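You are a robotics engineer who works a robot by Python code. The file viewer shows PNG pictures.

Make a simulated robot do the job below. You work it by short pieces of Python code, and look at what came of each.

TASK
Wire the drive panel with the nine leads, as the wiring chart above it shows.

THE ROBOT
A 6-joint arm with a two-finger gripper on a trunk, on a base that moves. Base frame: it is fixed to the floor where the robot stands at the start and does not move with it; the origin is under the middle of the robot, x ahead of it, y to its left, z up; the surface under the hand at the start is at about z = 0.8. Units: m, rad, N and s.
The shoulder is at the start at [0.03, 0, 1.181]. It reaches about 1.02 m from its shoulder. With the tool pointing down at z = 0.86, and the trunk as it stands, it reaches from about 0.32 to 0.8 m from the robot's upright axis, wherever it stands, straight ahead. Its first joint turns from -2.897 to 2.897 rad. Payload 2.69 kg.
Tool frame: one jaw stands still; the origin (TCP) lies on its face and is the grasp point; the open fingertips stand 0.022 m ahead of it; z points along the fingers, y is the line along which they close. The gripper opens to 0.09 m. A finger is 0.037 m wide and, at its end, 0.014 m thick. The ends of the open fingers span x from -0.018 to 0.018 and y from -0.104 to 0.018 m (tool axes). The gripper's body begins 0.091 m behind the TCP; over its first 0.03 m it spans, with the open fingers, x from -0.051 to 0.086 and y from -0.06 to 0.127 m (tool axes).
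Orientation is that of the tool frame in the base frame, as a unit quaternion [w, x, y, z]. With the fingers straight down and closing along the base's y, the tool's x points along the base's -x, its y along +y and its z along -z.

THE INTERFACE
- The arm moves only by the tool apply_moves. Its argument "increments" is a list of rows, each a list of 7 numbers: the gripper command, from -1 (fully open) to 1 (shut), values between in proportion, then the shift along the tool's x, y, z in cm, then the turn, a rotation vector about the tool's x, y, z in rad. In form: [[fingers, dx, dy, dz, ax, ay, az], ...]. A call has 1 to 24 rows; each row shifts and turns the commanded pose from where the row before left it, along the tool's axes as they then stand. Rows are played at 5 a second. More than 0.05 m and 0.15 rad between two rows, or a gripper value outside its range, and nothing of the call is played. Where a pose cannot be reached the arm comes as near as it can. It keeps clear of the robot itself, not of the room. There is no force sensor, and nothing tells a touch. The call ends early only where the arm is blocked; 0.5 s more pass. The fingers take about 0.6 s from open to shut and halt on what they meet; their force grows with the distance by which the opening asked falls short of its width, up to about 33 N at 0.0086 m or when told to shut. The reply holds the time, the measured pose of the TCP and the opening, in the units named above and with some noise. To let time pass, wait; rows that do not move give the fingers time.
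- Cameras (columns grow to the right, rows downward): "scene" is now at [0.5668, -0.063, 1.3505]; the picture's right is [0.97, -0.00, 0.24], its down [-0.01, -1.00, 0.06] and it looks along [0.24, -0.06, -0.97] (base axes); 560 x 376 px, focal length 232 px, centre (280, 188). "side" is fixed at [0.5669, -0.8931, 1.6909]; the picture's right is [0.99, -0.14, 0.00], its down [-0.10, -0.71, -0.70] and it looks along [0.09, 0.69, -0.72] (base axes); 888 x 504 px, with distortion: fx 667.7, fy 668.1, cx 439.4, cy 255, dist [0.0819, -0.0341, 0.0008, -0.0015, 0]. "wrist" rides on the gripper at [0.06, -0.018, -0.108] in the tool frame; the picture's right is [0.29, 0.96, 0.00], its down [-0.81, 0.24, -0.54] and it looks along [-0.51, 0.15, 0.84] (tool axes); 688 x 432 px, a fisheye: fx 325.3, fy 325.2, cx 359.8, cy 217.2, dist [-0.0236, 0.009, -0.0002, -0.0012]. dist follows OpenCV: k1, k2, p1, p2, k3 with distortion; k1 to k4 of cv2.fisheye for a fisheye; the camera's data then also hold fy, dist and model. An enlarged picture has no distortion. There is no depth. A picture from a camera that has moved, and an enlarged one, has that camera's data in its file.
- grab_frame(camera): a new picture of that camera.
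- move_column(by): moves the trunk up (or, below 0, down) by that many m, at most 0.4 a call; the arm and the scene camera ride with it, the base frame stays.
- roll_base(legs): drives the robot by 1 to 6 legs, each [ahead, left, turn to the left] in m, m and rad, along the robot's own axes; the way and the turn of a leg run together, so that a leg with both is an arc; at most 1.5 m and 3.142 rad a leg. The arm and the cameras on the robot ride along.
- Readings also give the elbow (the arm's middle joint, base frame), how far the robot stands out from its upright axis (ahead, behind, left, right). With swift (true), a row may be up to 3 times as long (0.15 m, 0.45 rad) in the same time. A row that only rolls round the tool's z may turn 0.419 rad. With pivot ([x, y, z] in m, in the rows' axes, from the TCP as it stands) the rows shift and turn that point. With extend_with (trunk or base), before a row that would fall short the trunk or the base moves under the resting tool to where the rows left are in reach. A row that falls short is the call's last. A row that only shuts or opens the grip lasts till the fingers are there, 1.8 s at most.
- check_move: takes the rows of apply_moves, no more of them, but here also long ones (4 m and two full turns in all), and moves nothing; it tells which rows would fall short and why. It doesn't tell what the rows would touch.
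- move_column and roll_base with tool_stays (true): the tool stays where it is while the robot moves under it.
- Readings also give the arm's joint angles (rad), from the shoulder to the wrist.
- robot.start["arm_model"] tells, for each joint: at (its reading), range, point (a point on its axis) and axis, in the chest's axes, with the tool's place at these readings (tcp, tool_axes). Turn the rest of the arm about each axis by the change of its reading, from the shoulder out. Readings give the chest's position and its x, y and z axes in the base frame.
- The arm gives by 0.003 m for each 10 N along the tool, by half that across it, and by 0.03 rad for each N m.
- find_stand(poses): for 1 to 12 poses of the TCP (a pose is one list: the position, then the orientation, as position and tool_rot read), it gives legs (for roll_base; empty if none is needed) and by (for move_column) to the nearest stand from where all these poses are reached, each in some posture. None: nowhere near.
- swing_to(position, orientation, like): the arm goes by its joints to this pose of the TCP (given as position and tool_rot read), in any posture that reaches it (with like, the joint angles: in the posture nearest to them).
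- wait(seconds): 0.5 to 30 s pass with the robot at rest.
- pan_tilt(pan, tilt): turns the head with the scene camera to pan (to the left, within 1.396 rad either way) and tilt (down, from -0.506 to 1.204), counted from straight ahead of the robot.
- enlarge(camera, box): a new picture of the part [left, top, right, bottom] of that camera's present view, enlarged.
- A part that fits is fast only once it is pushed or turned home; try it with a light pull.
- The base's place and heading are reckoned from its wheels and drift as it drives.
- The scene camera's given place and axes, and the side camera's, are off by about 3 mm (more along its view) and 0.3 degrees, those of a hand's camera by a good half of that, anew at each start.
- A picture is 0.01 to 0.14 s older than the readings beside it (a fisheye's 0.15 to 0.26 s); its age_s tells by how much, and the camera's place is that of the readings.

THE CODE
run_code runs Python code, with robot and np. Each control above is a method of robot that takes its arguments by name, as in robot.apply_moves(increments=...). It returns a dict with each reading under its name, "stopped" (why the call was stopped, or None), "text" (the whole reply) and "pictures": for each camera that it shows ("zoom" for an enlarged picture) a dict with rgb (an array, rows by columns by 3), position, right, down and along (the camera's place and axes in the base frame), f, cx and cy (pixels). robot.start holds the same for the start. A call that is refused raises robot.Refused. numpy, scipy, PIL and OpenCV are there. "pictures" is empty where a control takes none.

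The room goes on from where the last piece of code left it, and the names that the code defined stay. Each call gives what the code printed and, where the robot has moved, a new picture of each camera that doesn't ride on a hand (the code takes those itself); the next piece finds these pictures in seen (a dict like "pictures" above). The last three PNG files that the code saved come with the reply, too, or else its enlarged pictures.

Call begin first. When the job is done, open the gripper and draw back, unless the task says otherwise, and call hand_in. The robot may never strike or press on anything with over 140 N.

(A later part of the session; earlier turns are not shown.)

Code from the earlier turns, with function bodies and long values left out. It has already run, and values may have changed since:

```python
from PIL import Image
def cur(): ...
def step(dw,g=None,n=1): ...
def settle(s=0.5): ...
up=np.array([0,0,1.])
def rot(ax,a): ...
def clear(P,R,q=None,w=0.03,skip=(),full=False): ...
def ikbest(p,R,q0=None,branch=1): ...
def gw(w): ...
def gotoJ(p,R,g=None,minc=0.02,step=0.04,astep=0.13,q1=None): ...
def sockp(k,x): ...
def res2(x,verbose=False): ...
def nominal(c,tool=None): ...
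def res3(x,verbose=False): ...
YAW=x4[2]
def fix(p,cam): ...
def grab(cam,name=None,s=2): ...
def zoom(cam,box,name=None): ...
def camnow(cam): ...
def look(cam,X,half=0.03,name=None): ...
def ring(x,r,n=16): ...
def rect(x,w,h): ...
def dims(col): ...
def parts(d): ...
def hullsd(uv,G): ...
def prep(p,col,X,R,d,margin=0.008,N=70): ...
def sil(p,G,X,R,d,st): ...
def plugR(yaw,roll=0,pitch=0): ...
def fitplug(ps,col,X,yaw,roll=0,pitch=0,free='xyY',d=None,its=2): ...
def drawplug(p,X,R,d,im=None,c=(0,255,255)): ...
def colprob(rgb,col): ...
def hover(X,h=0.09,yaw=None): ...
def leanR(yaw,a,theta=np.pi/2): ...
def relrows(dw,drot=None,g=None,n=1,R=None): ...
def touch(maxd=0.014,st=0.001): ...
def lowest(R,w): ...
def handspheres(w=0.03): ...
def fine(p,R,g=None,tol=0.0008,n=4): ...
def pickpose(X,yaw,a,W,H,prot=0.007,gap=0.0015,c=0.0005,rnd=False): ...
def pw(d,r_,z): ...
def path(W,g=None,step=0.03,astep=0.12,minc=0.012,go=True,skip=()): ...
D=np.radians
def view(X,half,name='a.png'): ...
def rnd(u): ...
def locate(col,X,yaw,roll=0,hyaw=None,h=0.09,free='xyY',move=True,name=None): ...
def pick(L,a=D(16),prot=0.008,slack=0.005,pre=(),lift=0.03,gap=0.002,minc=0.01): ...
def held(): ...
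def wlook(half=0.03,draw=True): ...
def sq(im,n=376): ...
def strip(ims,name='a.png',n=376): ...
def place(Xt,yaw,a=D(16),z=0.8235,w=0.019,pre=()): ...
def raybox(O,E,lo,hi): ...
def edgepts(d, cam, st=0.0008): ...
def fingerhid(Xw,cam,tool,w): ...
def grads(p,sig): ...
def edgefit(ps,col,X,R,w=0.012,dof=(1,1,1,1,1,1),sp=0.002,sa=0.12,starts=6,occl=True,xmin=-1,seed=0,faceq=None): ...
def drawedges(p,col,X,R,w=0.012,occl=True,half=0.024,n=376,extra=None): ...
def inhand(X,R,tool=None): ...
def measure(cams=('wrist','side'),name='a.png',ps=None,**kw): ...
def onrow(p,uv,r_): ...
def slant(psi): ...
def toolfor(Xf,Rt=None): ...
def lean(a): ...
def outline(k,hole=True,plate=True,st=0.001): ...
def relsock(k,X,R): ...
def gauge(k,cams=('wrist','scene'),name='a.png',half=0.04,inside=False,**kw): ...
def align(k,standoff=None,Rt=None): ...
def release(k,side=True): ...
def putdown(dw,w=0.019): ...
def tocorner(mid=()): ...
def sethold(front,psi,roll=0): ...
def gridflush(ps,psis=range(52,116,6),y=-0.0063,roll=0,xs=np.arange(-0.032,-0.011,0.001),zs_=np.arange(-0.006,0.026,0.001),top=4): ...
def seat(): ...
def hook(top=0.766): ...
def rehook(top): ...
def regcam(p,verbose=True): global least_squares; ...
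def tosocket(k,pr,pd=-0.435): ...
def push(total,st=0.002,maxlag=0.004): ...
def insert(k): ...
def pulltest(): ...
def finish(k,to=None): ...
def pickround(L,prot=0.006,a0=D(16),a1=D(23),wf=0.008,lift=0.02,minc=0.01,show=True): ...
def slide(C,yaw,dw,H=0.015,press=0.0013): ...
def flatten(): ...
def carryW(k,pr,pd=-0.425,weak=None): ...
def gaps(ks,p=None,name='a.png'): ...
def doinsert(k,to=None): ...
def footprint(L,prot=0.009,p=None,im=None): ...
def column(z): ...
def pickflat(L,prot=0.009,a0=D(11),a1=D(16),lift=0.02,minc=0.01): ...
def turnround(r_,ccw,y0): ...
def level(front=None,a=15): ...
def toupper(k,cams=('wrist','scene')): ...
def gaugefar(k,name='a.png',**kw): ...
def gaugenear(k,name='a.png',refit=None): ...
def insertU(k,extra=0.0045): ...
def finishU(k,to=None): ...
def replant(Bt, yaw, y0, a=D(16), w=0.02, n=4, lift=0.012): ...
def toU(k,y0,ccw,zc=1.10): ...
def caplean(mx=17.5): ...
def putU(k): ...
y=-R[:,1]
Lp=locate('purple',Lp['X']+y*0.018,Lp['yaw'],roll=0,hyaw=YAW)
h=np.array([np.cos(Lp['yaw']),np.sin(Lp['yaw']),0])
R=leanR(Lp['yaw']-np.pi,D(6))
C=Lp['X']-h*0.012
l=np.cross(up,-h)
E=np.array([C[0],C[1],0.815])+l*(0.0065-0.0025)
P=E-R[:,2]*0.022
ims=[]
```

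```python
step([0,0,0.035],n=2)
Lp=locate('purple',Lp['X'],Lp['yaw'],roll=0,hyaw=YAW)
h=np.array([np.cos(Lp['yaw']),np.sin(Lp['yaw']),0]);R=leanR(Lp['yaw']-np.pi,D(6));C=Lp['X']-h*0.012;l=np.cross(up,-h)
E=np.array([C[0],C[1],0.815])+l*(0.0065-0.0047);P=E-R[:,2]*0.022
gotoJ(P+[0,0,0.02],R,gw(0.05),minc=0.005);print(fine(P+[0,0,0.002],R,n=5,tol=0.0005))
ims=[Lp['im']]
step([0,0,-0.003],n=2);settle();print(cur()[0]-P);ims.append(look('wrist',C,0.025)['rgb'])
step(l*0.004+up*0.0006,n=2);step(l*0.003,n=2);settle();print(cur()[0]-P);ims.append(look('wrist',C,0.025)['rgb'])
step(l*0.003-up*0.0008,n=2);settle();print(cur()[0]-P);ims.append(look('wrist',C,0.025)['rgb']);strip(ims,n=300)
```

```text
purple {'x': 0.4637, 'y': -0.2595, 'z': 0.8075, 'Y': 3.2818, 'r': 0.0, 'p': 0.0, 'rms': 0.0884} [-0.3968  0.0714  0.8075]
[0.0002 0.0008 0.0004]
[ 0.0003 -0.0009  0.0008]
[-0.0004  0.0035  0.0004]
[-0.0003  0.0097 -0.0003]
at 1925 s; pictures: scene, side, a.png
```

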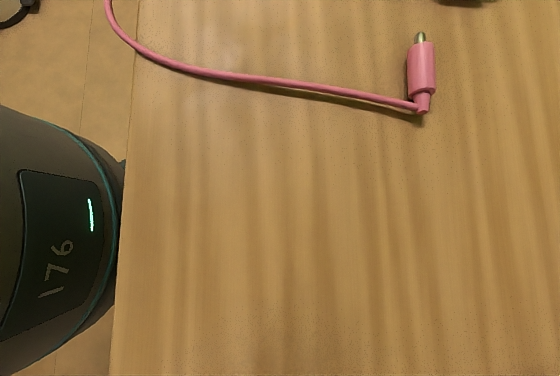

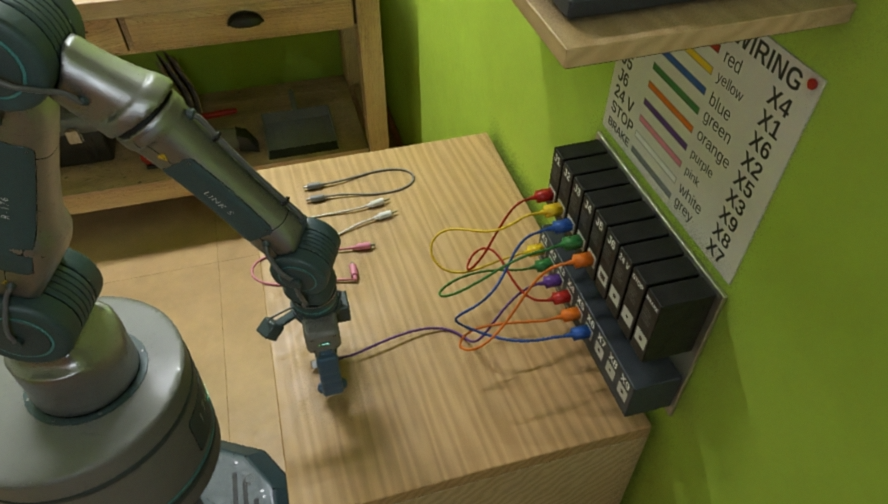

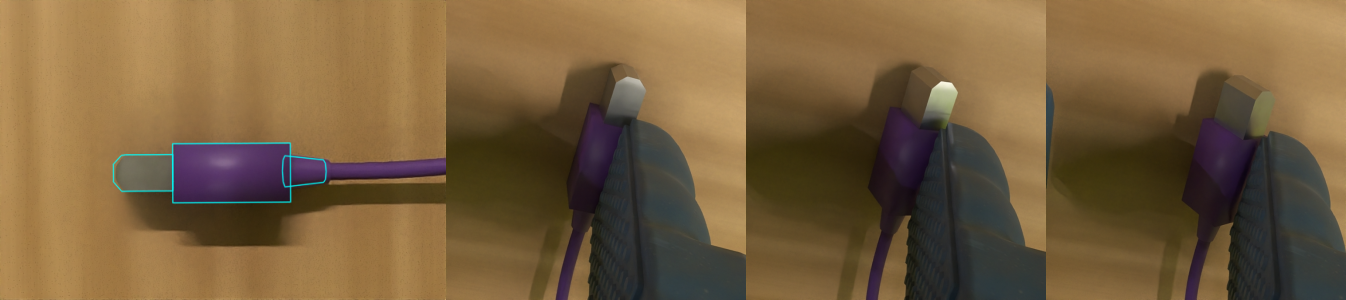

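```python
ims=[]
step(l*0.003-up*0.001,n=2);settle();print(cur()[0]-P);ims.append(look('wrist',C+l*0.006,0.025)['rgb'])
step(l*0.003-up*0.0015,n=2);settle();print(cur()[0]-P);ims.append(look('wrist',C+l*0.006,0.025)['rgb']);strip(ims)
```

```text
[-0.0017  0.0119 -0.004 ]
[-0.0017  0.0147 -0.0037]
at 1928 s; pictures: scene, side, a.png
```

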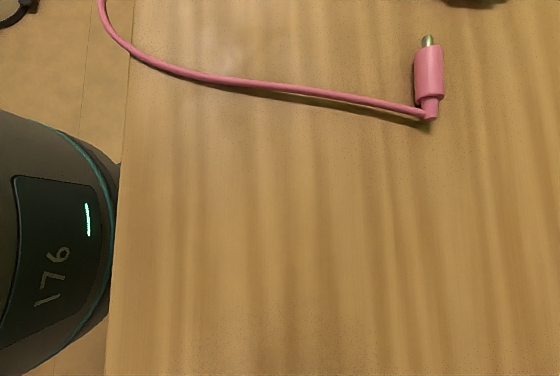

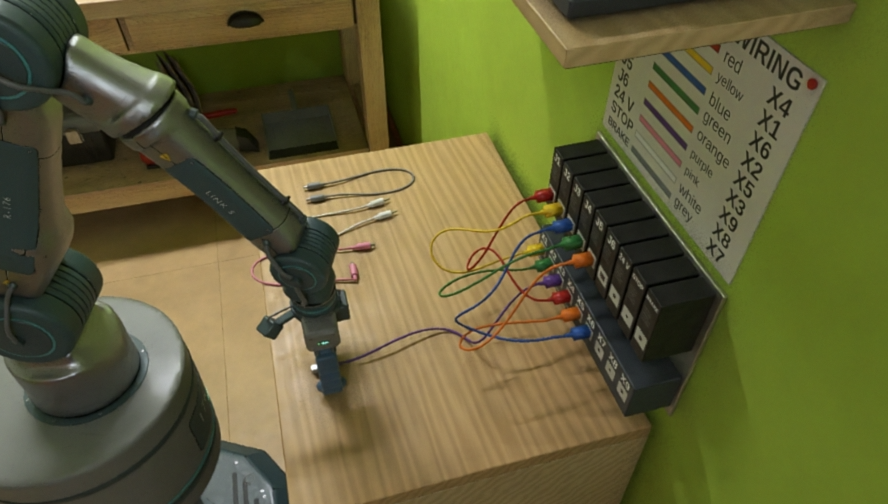

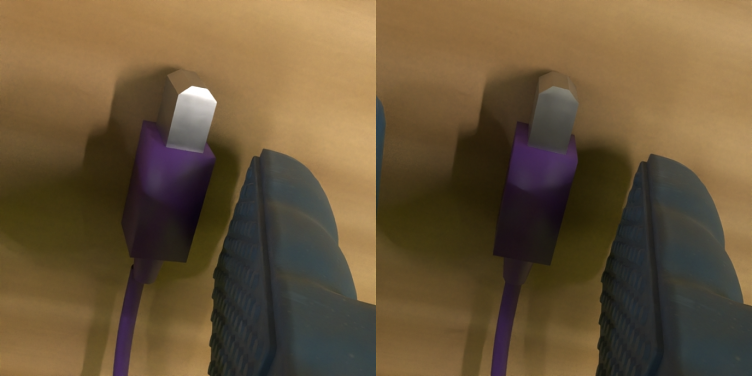

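```python
step([0,0,0.035],n=2)
Lp=locate('purple',Lp['X'],Lp['yaw'],roll=0,hyaw=YAW)
h=np.array([np.cos(Lp['yaw']),np.sin(Lp['yaw']),0]);R=leanR(Lp['yaw'],D(6));C=Lp['X']-h*0.012;l=np.cross(up,h)
E=np.array([C[0],C[1],0.815])+l*(0.0065-0.005);P=E-R[:,2]*0.022;print(ikbest(P,R))
gotoJ(P+[0,0,0.02],R,gw(0.05),minc=0.005);print(fine(P+[0,0,0.002],R,n=5,tol=0.0005))
ims=[Lp['im']]
step([0,0,-0.0028],n=2);settle();print(cur()[0]-P);ims.append(look('wrist',C,0.025)['rgb'])
step(l*0.004+up*0.0008,n=2);step(l*0.004+up*0.0002,n=2);settle();print(cur()[0]-P);ims.append(look('wrist',C,0.025)['rgb'])
step(l*0.003-up*0.0005,n=2);settle();print(cur()[0]-P);ims.append(look('wrist',C,0.025)['rgb']);strip(ims,n=300)
```

```text
purple {'x': 0.4637, 'y': -0.2621, 'z': 0.8075, 'Y': 3.2954, 'r': 0.0, 'p': 0.0, 'rms': 0.0844} [-0.3972  0.0688  0.8075]
None
Traceback (most recent call last):
  File "code145", line 5, in <module>
    gotoJ(P+[0,0,0.02],R,gw(0.05),minc=0.005);print(fine(P+[0,0,0.002],R,n=5,tol=0.0005))
    ~~~~~^^^^^^^^^^^^^^^^^^^^^^^^^^^^^^^^^^^^
  File "code21", line 76, in gotoJ
    L=planJ(np.array(p,float),R,q1)
  File "code21", line 59, in planJ
    if q1 is None: raise Exception('no IK')
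                   ^^^^^^^^^^^^^^^^^^^^^^^^
Exception: no IK
at 1930 s; pictures: scene, side, 2236_zoom.png
```

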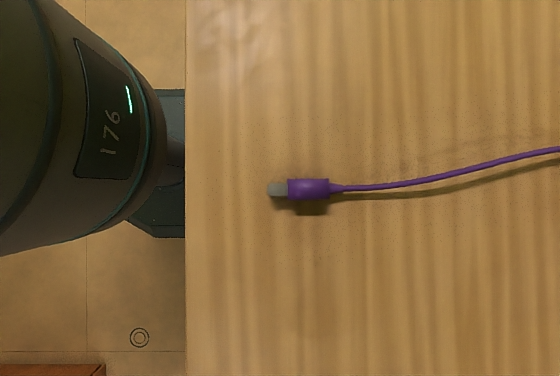

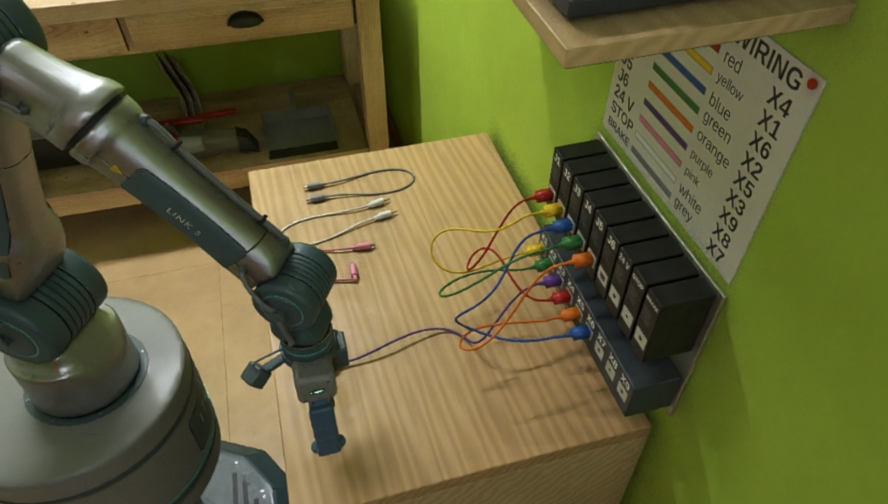

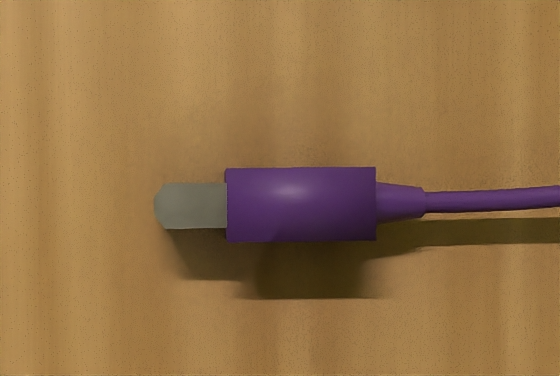

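```python
R=leanR(Lp['yaw'],D(13));P=E-R[:,2]*0.022;q=ikbest(P,R);print(q,clear(P,R,q,0.03,full=True))
gotoJ(P+[0,0,0.02],R,gw(0.03),minc=0.005);print(fine(P+[0,0,0.002],R,n=5,tol=0.0005))
ims=[]
step([0,0,-0.0028],n=2);settle();print(cur()[0]-P);ims.append(look('wrist',C,0.025)['rgb'])
step(l*0.004+up*0.0008,n=2);step(l*0.004+up*0.0002,n=2);settle();print(cur()[0]-P);ims.append(look('wrist',C,0.025)['rgb'])
step(l*0.003-up*0.0005,n=2);settle();print(cur()[0]-P);ims.append(look('wrist',C,0.025)['rgb']);strip(ims)
```

```text
[ 0.0759  0.2301  0.      2.3702 -0.4333  0.5628 -2.8669] [(('tip', 'table'), 0.0124), (('fixed', 'table'), 0.015), (('heel', 'table'), 0.0161), (('mov', 'table'), 0.0256)]
[-0.0004  0.0001 -0.0008]
[-0.0001 -0.0008 -0.0003]
[ 0.0016 -0.0072  0.0036]
[ 0.0017 -0.0118  0.0013]
at 1947 s; pictures: scene, side, a.png
```

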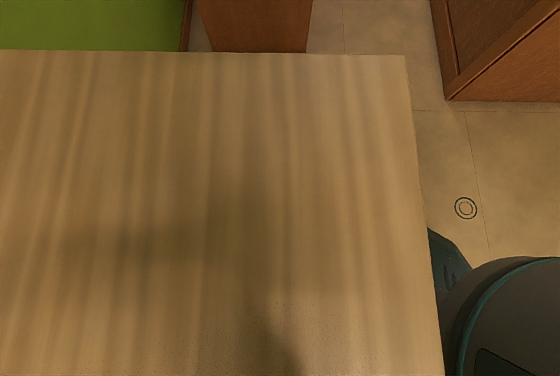

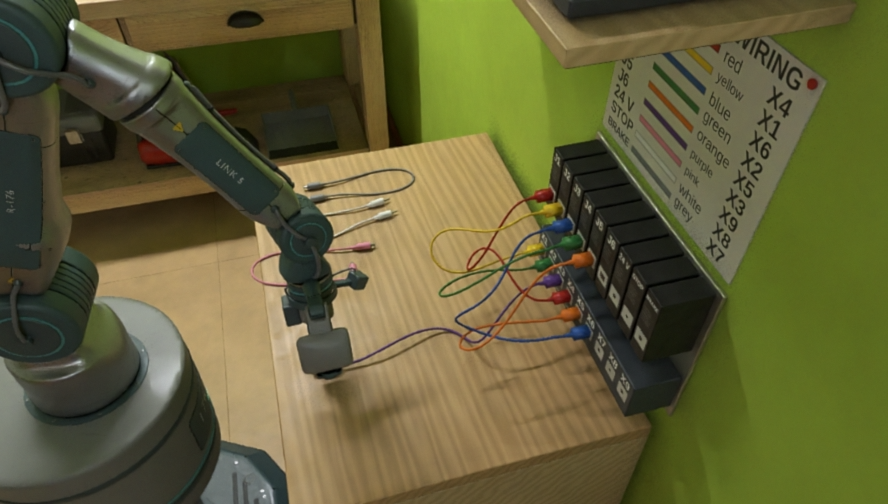

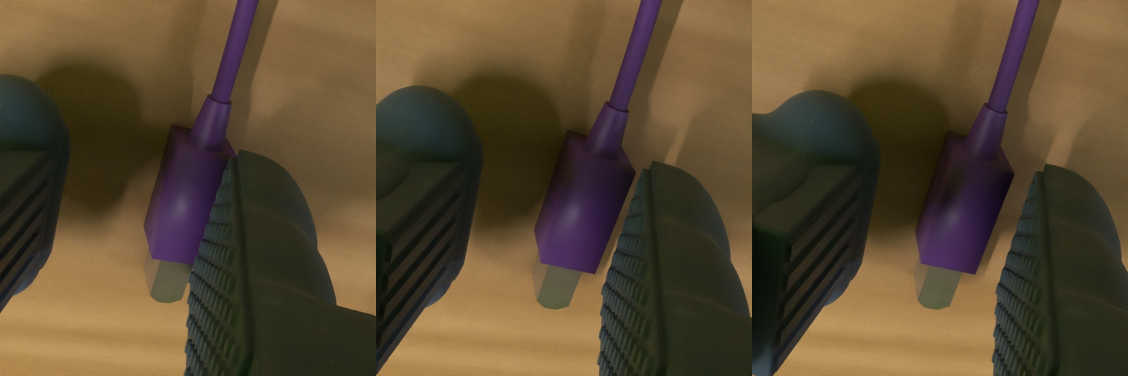

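```python
step([0,0,0.008]);settle()
p=look('wrist',C,0.03);X1,R1,d_,u=fitplug([p],'purple',Lp['X'],Lp['yaw'],0,its=2);print(rnd(u),X1-Lp['X'])
E=np.array([C[0],C[1],0.815])+l*(0.0065-0.0075+(X1-Lp['X'])@l);P=E-R[:,2]*0.022
print(fine(P+[0,0,0.004],R,n=5,tol=0.0006))
ims=[]
step([0,0,-0.0065],n=3);settle();print(cur()[0]-P);ims.append(look('wrist',C,0.025)['rgb'])
step(l*0.008,n=4);settle();print(cur()[0]-P);ims.append(look('wrist',C,0.025)['rgb'])
step(l*0.004,n=2);settle();print(cur()[0]-P);ims.append(look('wrist',C,0.025)['rgb']);strip(ims)
```

```text
{'x': 0.4624, 'y': -0.2638, 'z': 0.8075, 'Y': 3.2315, 'r': 0.0, 'p': 0.0, 'rms': 0.1125} [-0.0012 -0.0017  0.    ]
[ 0.0006  0.0002 -0.0006]
[-0.0007 -0.0001 -0.0005]
[-0.0002 -0.0053  0.0007]
[ 0.0009 -0.0101  0.0014]
at 1957 s; pictures: scene, side, a.png
```

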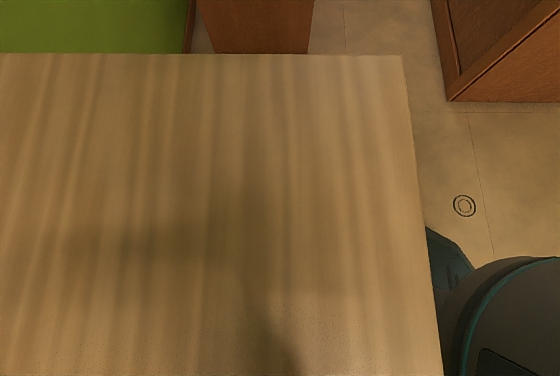

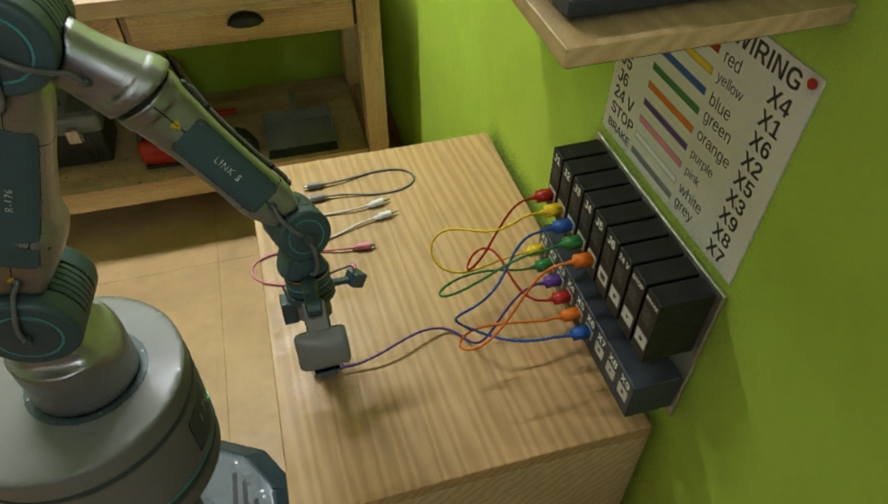

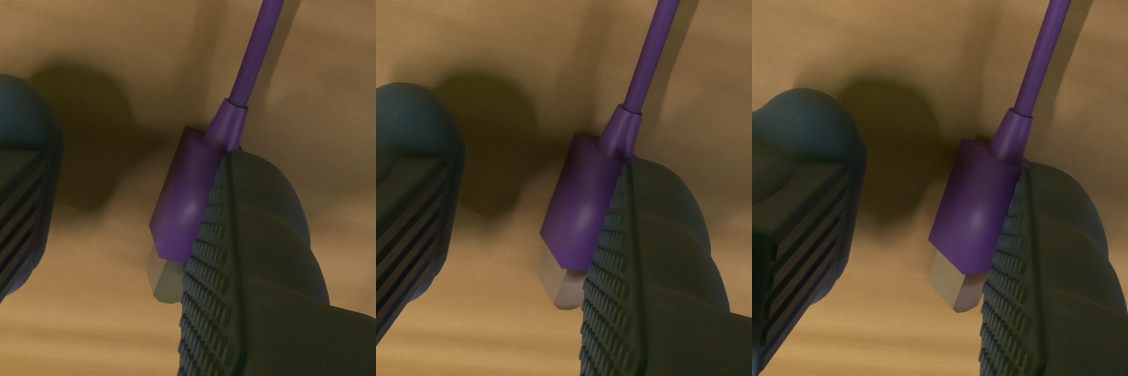

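```python
ims=[]
step(l*0.004-up*0.001,n=2);settle();print(cur()[0]-P);ims.append(look('wrist',C+l*0.006,0.025)['rgb'])
step(l*0.003-up*0.002,n=2);settle();print(cur()[0]-P);ims.append(look('wrist',C+l*0.008,0.025)['rgb'])
step(l*0.003-up*0.002,n=2);settle(1);print(cur()[0]-P);ims.append(look('wrist',C+l*0.01,0.025)['rgb']);strip(ims)
```

```text
[ 0.0019 -0.0154  0.0007]
[ 0.0021 -0.0192 -0.0067]
[ 0.0023 -0.0208 -0.0089]
at 1962 s; pictures: scene, side, a.png
```

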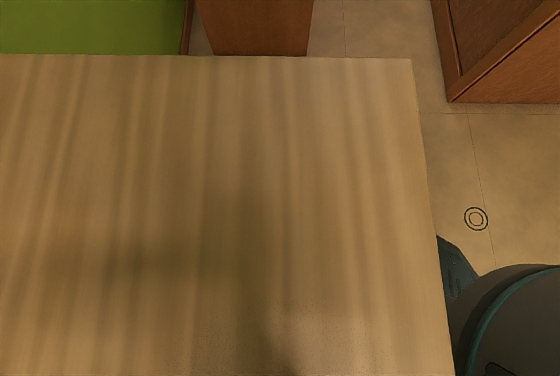

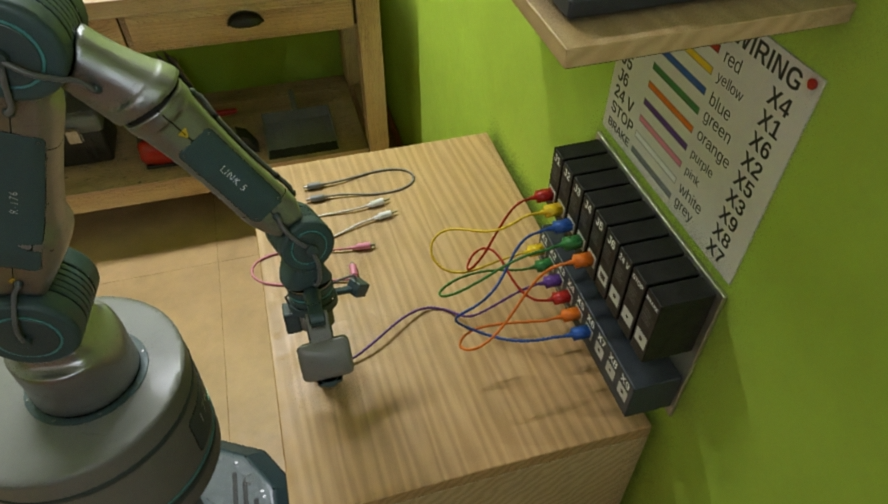

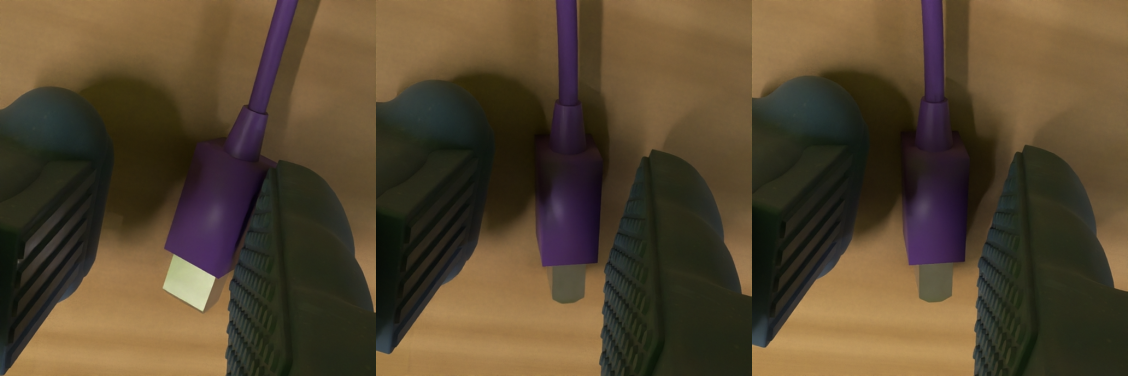

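```python
step([0,0,0.035],n=2)
Lp=locate('purple',Lp['X']+l*0.01,Lp['yaw'],roll=0,hyaw=YAW)
h=np.array([np.cos(Lp['yaw']),np.sin(Lp['yaw']),0]);R=leanR(Lp['yaw']-np.pi,D(12));C=Lp['X']-h*0.012;l=np.cross(up,-h)
E=np.array([C[0],C[1],0.815])+l*(0.0065-0.0075);P=E-R[:,2]*0.022
gotoJ(P+[0,0,0.02],R,gw(0.035),minc=0.005);print(fine(P+[0,0,0.003],R,n=5,tol=0.0005))
ims=[Lp['im']]
step([0,0,-0.005],n=3);settle();print(cur()[0]-P);ims.append(look('wrist',C,0.025)['rgb'])
step(l*0.008,n=4);settle();print(cur()[0]-P);ims.append(look('wrist',C,0.025)['rgb'])
step(l*0.005,n=3);settle();print(cur()[0]-P);ims.append(look('wrist',C+l*0.005,0.025)['rgb']);strip(ims,n=300)
```

```text
purple {'x': 0.4645, 'y': -0.2718, 'z': 0.8075, 'Y': 3.526, 'r': 0.0, 'p': 0.0, 'rms': 0.0778} [-0.3977  0.0591  0.8075]
[ 0.0002 -0.0016 -0.0015]
[0.001  0.0011 0.0006]
[-0.0014  0.0081  0.0008]
[-0.0048  0.0141 -0.0017]
at 1981 s; pictures: scene, side, a.png
```

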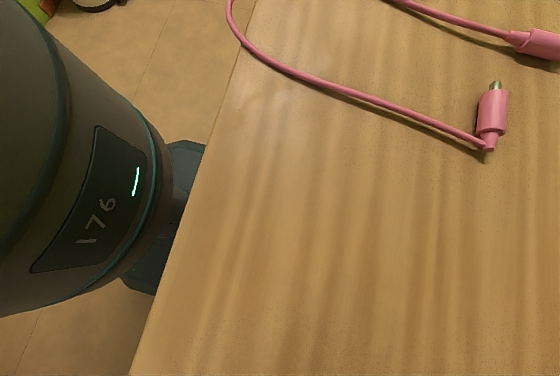

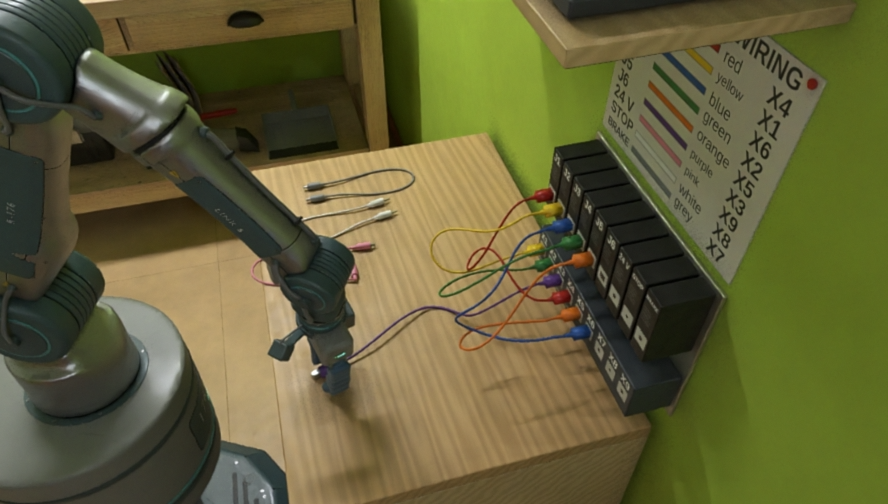

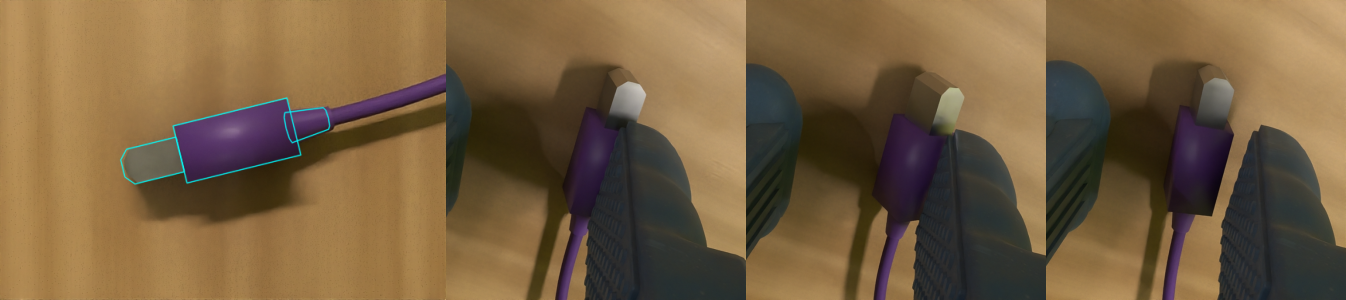

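```python
step([0,0,0.035],n=2)
Lp=locate('purple',Lp['X'],Lp['yaw'],roll=0,hyaw=YAW)
h=np.array([np.cos(Lp['yaw']),np.sin(Lp['yaw']),0]);R=leanR(Lp['yaw']-np.pi,D(12));C=Lp['X']-h*0.012;l=np.cross(up,-h)
E=np.array([C[0],C[1],0.815])+l*(0.0065-0.0098);P=E-R[:,2]*0.022
gotoJ(P+[0,0,0.02],R,gw(0.035),minc=0.005);print(fine(P+[0,0,0.003],R,n=6,tol=0.0005))
def rollnow(L,l):
    h=np.array([np.cos(L['yaw']),np.sin(L['yaw']),0]);p=look('wrist',L['X']+l*0.005-h*0.005,0.025);best=None
    for ph in range(0,91,15):
        M=rot(np.cross(up,l),D(ph));piv=L['X']+l*0.0065-up*0.0075;X=piv+M@(L['X']-piv)
        X,R,s=edgefit([p],'purple',X,M@plugR(L['yaw']),0.035,dof=(1,1,1,0,0,1),starts=2,sp=0.002,sa=0.05)
        if best is None or s>best[0]: best=(s,ph,X,R)
    s,ph,X,R=best;X,R,s=edgefit([p],'purple',X,R,0.035,starts=1);ph=np.degrees(np.arctan2(R[:,2]@l,R[2,2]))
    print('roll',round(ph,1),'score',round(s,2),'tool',cur()[0]-P);return ph,drawedges(p,'purple',X,R,0.035)
ims=[]
step([0,0,-0.0048],n=3);settle();print(cur()[0]-P)
step(l*0.008+up*0.0006,n=4);settle();ph,im=rollnow(Lp,l);ims.append(im)
step(l*0.004,n=3);settle();ph,im=rollnow(Lp,l);ims.append(im);strip(ims)
```

```text
purple {'x': 0.464, 'y': -0.271, 'z': 0.8075, 'Y': 3.5704, 'r': 0.0, 'p': 0.0, 'rms': 0.0804} [-0.3981  0.06    0.8075]
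[-0.0016 -0.0008  0.0007]
[0.0016 0.0009 0.0008]
roll 0.7 score 0.56 tool [-0.0006  0.0063 -0.0007]
roll 31.5 score 0.47 tool [-0.0032  0.0099  0.0004]
at 1996 s; pictures: scene, side, a.png
```

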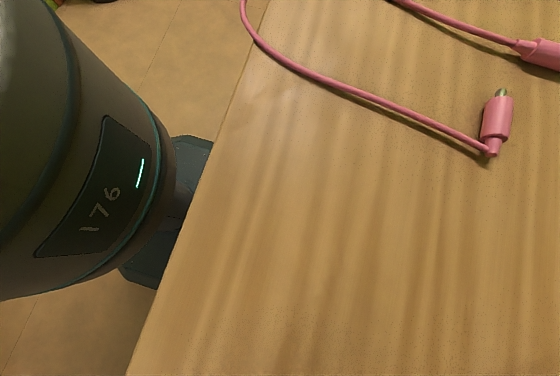

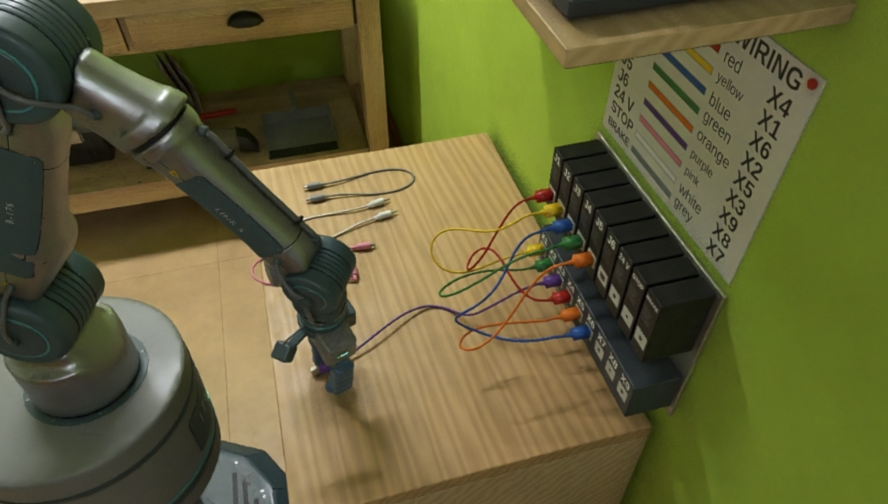

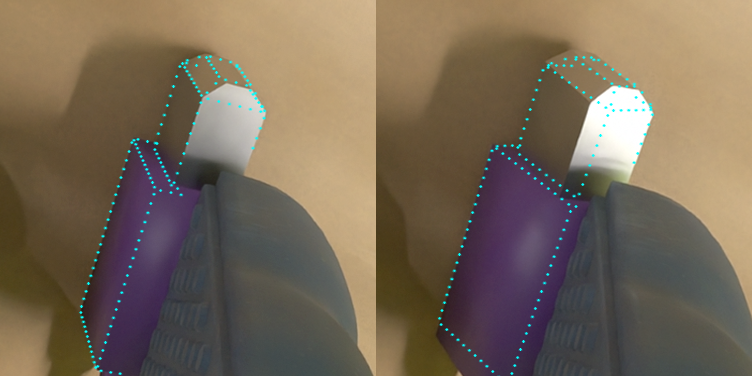

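```python
ims=[]
for i in range(3):
    step(l*0.0025,n=2);settle();print(cur()[0]-P);ims.append(look('wrist',C+l*0.007,0.022)['rgb'])
strip(ims)
```

```text
[-0.0037  0.0136  0.0011]
[-0.0046  0.0163  0.001 ]
[-0.0063  0.0177  0.0004]
at 2000 s; pictures: scene, side, a.png
```

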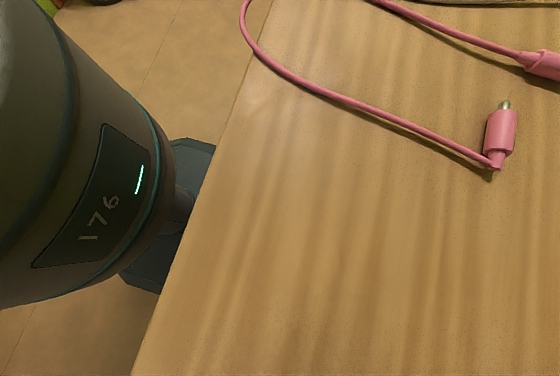

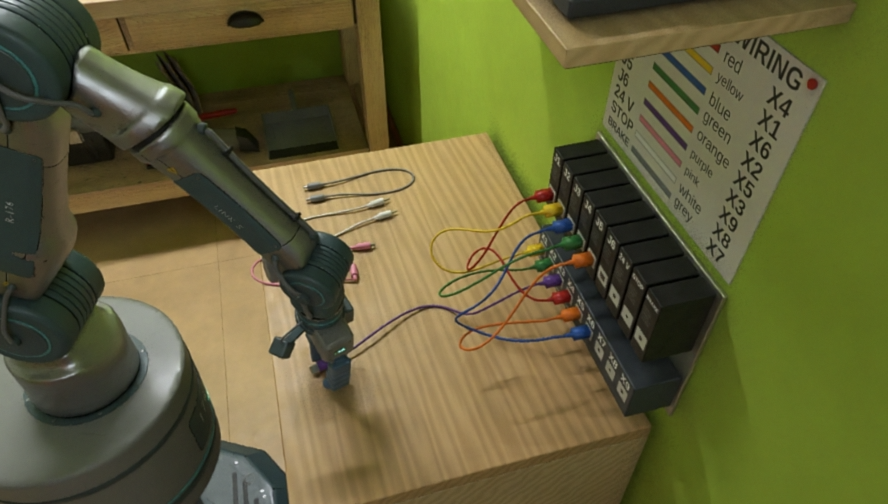

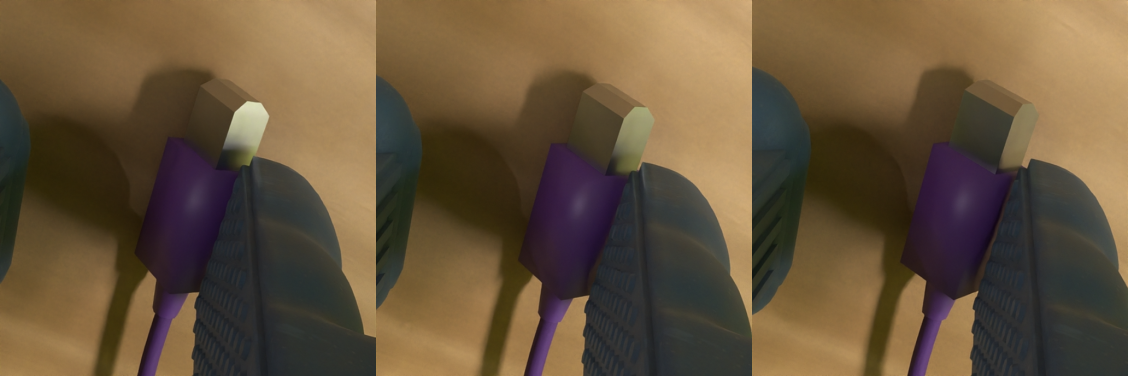

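```python
def rollnow(L,l,phs=(25,35,45,55),off=0.004):
    h=np.array([np.cos(L['yaw']),np.sin(L['yaw']),0]);p=look('wrist',L['X']+l*0.007-h*0.005,0.025);best=None
    for ph in phs:
      for o in(0,off):
        M=rot(np.cross(up,l),D(ph));piv=L['X']+l*0.0065-up*0.0075;X=piv+M@(L['X']-piv)+l*o
        X,R,s=edgefit([p],'purple',X,M@plugR(L['yaw']),0.035,starts=3,sp=0.002,sa=0.05)
        if best is None or s>best[0]: best=(s,ph,X,R)
    s,ph,X,R=best;ph=np.degrees(np.arctan2(R[:,2]@l,R[2,2]))
    print('roll',round(ph,1),'score',round(s,2),'tool',cur()[0]-P,'X',X-L['X']);return ph,drawedges(p,'purple',X,R,0.035)
ph,im=rollnow(Lp,l);strip([im,view(C,0.02,None)['rgb']])
```

```text
roll 41.3 score 0.56 tool [-0.0063  0.0177  0.0004] X [-0.0022  0.0127  0.0003]
at 2000 s; pictures: a.png
```

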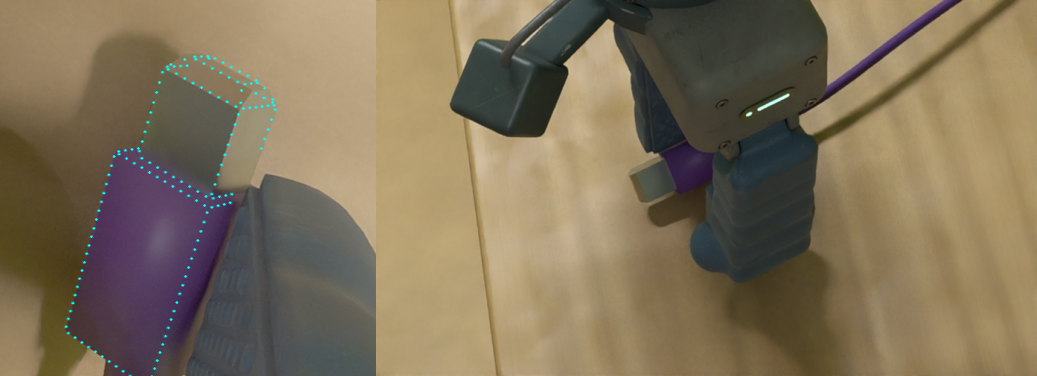

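```python
step(l*0.002+up*0.0003,n=2);settle();ph,im=rollnow(Lp,l,phs=(0,45,55,90),off=0.005);strip([im])
```

```text
roll 49.9 score 0.58 tool [-0.0084  0.0204  0.0007] X [-0.0032  0.0143  0.0009]
at 2001 s; pictures: scene, side, a.png
```

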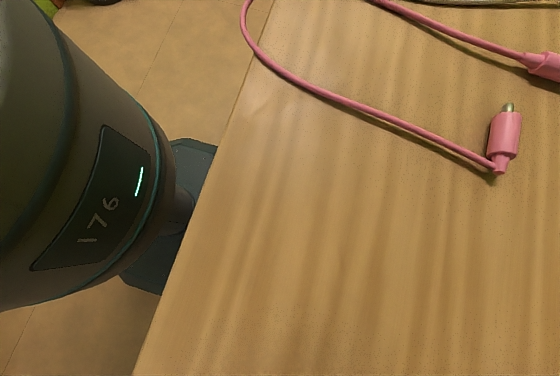

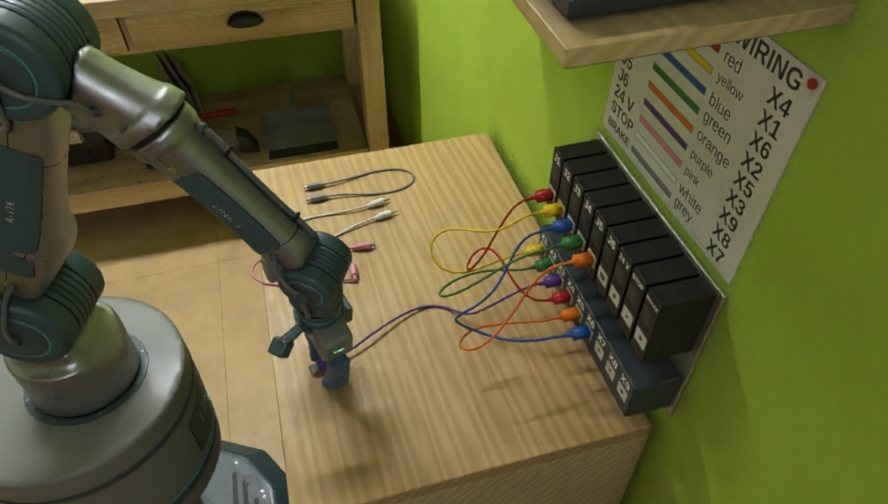

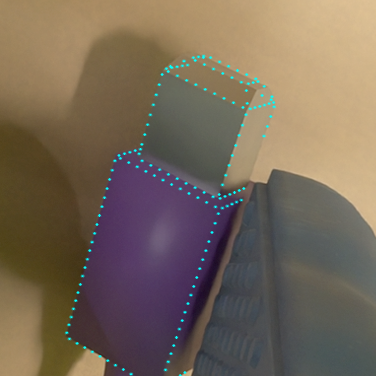

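```python
settle(2);ph,im=rollnow(Lp,l,phs=(0,50,70,90),off=0.005);strip([im])
```

```text
roll 71.1 score 0.61 tool [-0.0086  0.0203  0.0005] X [-0.002   0.0141 -0.0026]
at 2003 s; pictures: scene, side, a.png
```

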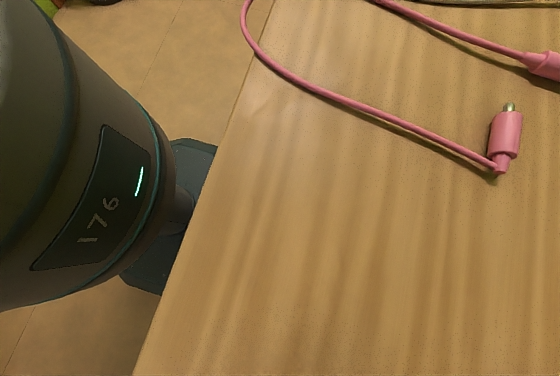

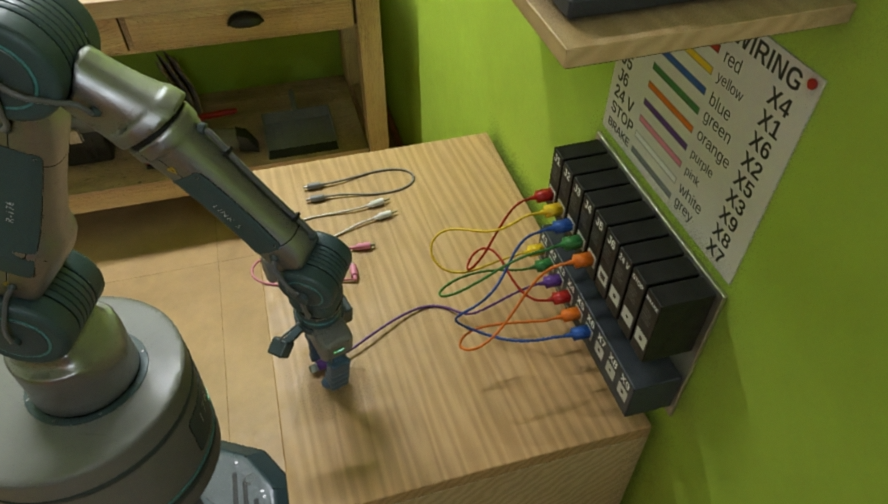

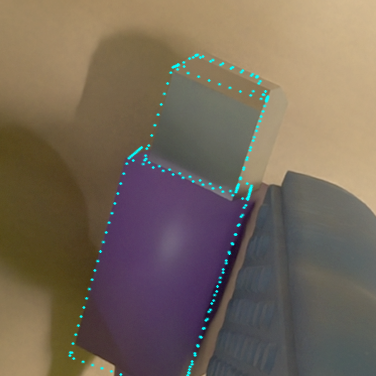

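```python
step(l*0.006+up*0.001,n=4);settle(2);step(l*0.003+up*0.004,n=2);step([0,0,0.03],n=2);settle(2)
Lp=locate('purple',Lp['X']+l*0.018,Lp['yaw'],roll=np.pi/2,hyaw=YAW)
Image.fromarray(footprint(Lp)).save('a.png')
for a in(11,16):
    P,R=pickpose(Lp['X'],Lp['yaw'],D(a),0.015,0.013,0.009);print(ikbest(P,R))
```

```text
purple {'x': 0.4613, 'y': -0.2631, 'z': 0.8065, 'Y': 3.534, 'r': 1.5708, 'p': 0.0, 'rms': 0.1564} [-0.3997  0.0682  0.8065]
None
[ 0.0631  0.2648  0.      2.3909 -0.6122  0.4725 -2.9164]
at 2012 s; pictures: scene, side, a.png
```

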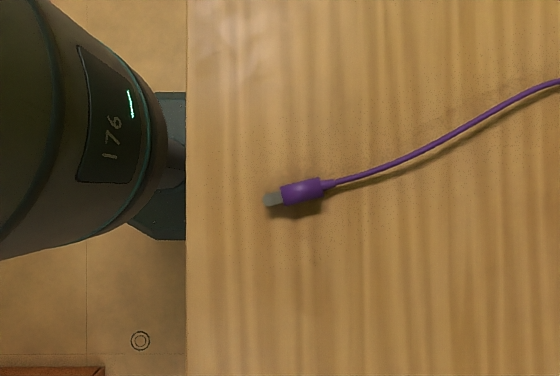

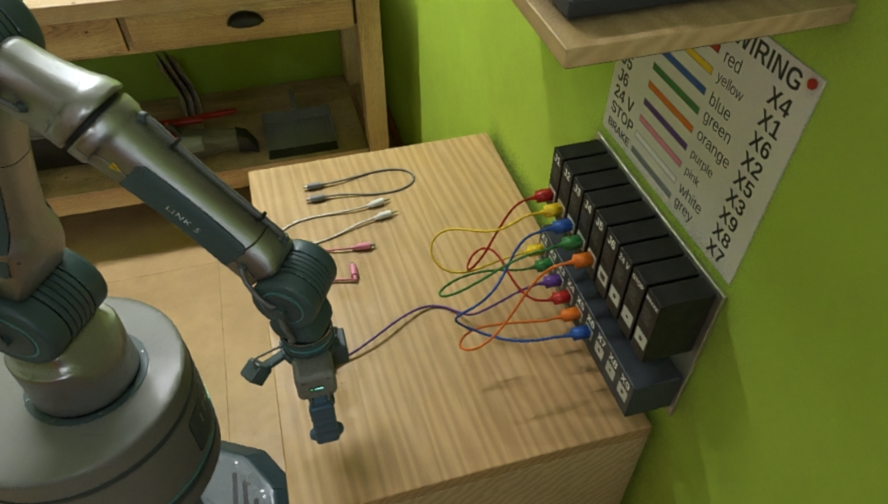

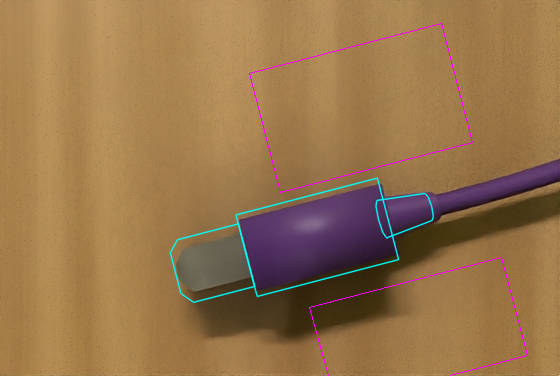

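```python
Lp=locate('purple',Lp['X'],Lp['yaw'],roll=0,move=False)
h=np.array([np.cos(Lp['yaw']),np.sin(Lp['yaw']),0]);C=Lp['X']-h*0.012;l=np.cross(up,h)
E=np.array([C[0],C[1],0.815])+l*(0.0065-0.008)
for a in(16,18,20):
    R=leanR(Lp['yaw'],D(a));P=E-R[:,2]*0.022;q=ikbest(P+[0,0,0.02],R);print(a,q,ikbest(P,R))
    if q is not None: break
gotoJ(P+[0,0,0.02],R,gw(0.02),minc=0.005);print(fine(P+[0,0,0.003],R,n=6,tol=0.0005))
ims=[]
step([0,0,-0.0055],n=3);settle();print(cur()[0]-P)
step(l*0.008,n=4);settle();ph,im=rollnow(Lp,l,phs=(0,15,30));ims.append(im)
step(l*0.004,n=3);settle();ph,im=rollnow(Lp,l,phs=(15,30,45));ims.append(im);strip(ims)
```

```text
purple {'x': 0.4612, 'y': -0.2631, 'z': 0.8075, 'Y': 3.5324, 'r': 0.0, 'p': 0.0, 'rms': 0.0841} [-0.3998  0.0682  0.8075]
16 [ 0.0371  0.1468  0.      2.4187 -0.5233  0.5561 -2.991 ] [ 0.0371  0.196   0.      2.434  -0.5813  0.5012 -2.9239]
[ 0.0003 -0.0003  0.0004]
[-0.0009  0.0003 -0.0003]
roll 23.5 score 0.58 tool [ 0.002  -0.0059  0.002 ] X [-0.0003 -0.0034  0.0017]
roll 40.4 score 0.61 tool [ 0.0047 -0.0116  0.0009] X [ 0.0012 -0.0063  0.0017]
at 2029 s; pictures: scene, side, a.png
```

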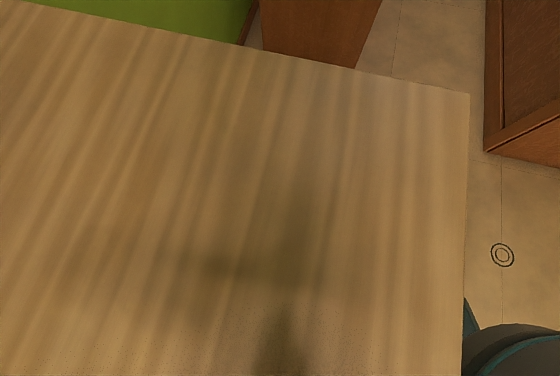

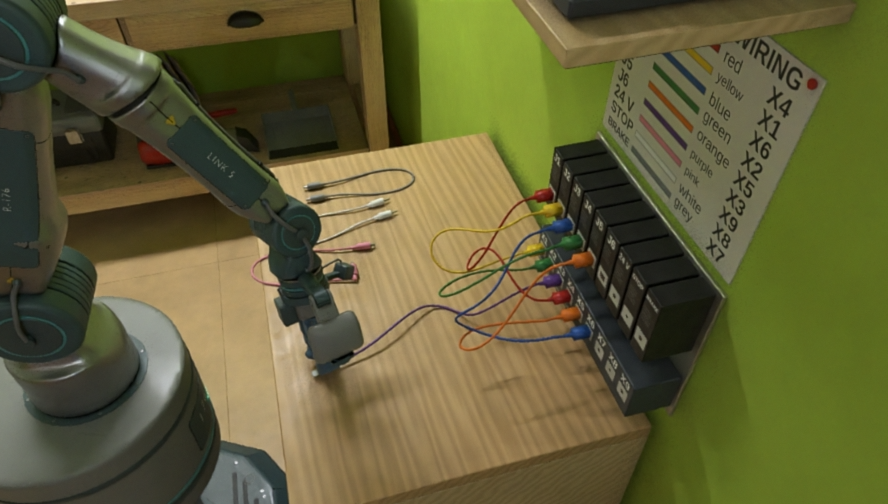

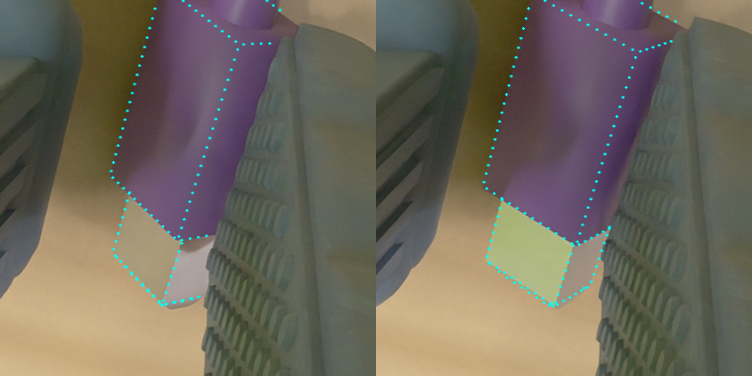

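```python
ims=[]
for i in range(2):
    step(l*0.002+up*0.0002,n=2);settle(1);ph,im=rollnow(Lp,l,phs=(0,45,60,90),off=0.003);ims.append(im)
    if ph>53 or ph<20: break
strip(ims)
```

```text
roll 66.3 score 0.75 tool [ 0.0061 -0.011  -0.0004] X [ 0.0009 -0.0189  0.009 ]
at 2031 s; pictures: scene, side, a.png
```

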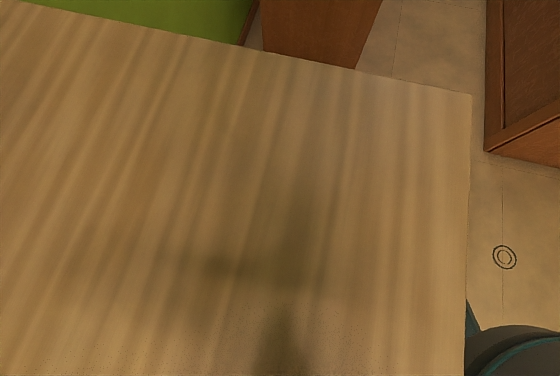

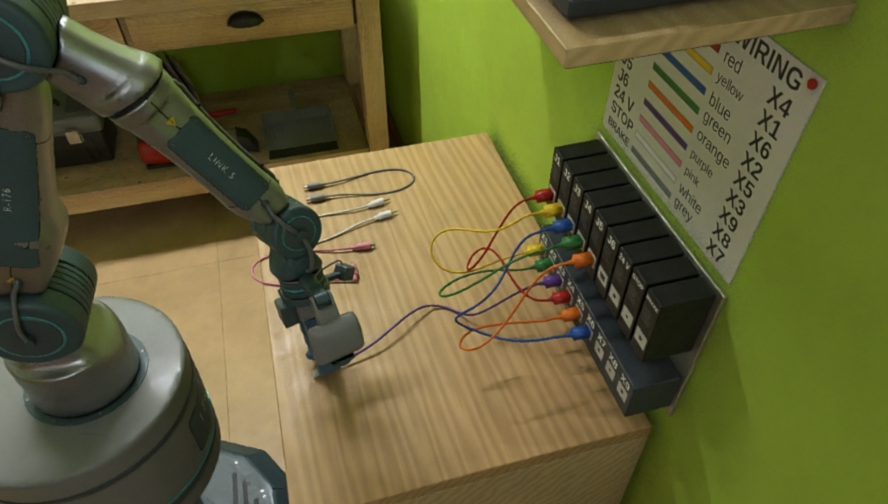

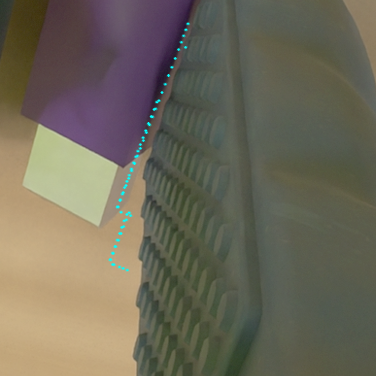

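```python
ims=[]
step(l*0.002+up*0.0003,n=2);settle(1.5);print(cur()[0]-P);ims.append(look('wrist',Lp['X']+l*0.008-h*0.008,0.025)['rgb'])
strip(ims)
```

```text
[ 0.0063 -0.0134 -0.0025]
at 2033 s; pictures: scene, side, a.png
```

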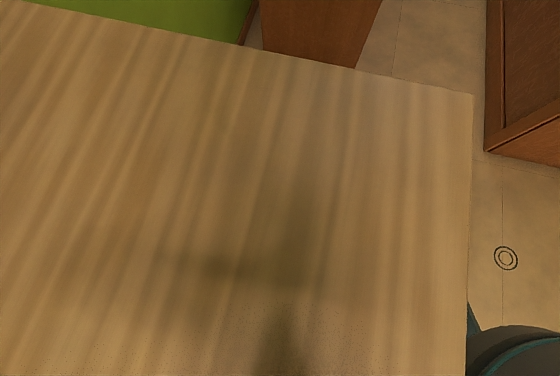

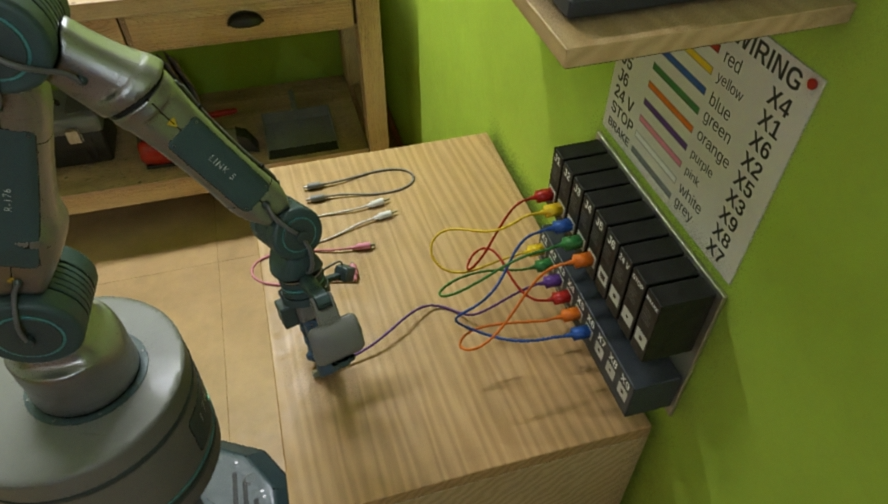

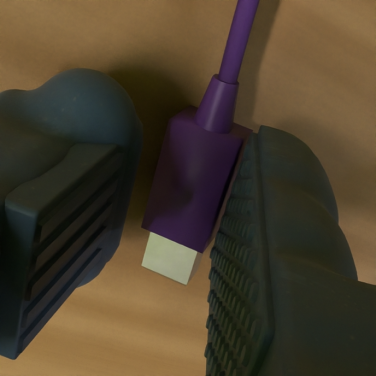

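```python
ims=[]
step(l*0.002-up*0.0018,n=2);settle(1.5);print(cur()[0]-P);ims.append(look('wrist',Lp['X']+l*0.01-h*0.008,0.025)['rgb'])
step(l*0.002-up*0.002,n=2);settle(1.5);print(cur()[0]-P);ims.append(look('wrist',Lp['X']+l*0.01-h*0.008,0.025)['rgb'])
strip(ims)
```

```text
[ 0.0059 -0.0149 -0.0032]
[ 0.0065 -0.0181 -0.0056]
at 2038 s; pictures: scene, side, a.png
```

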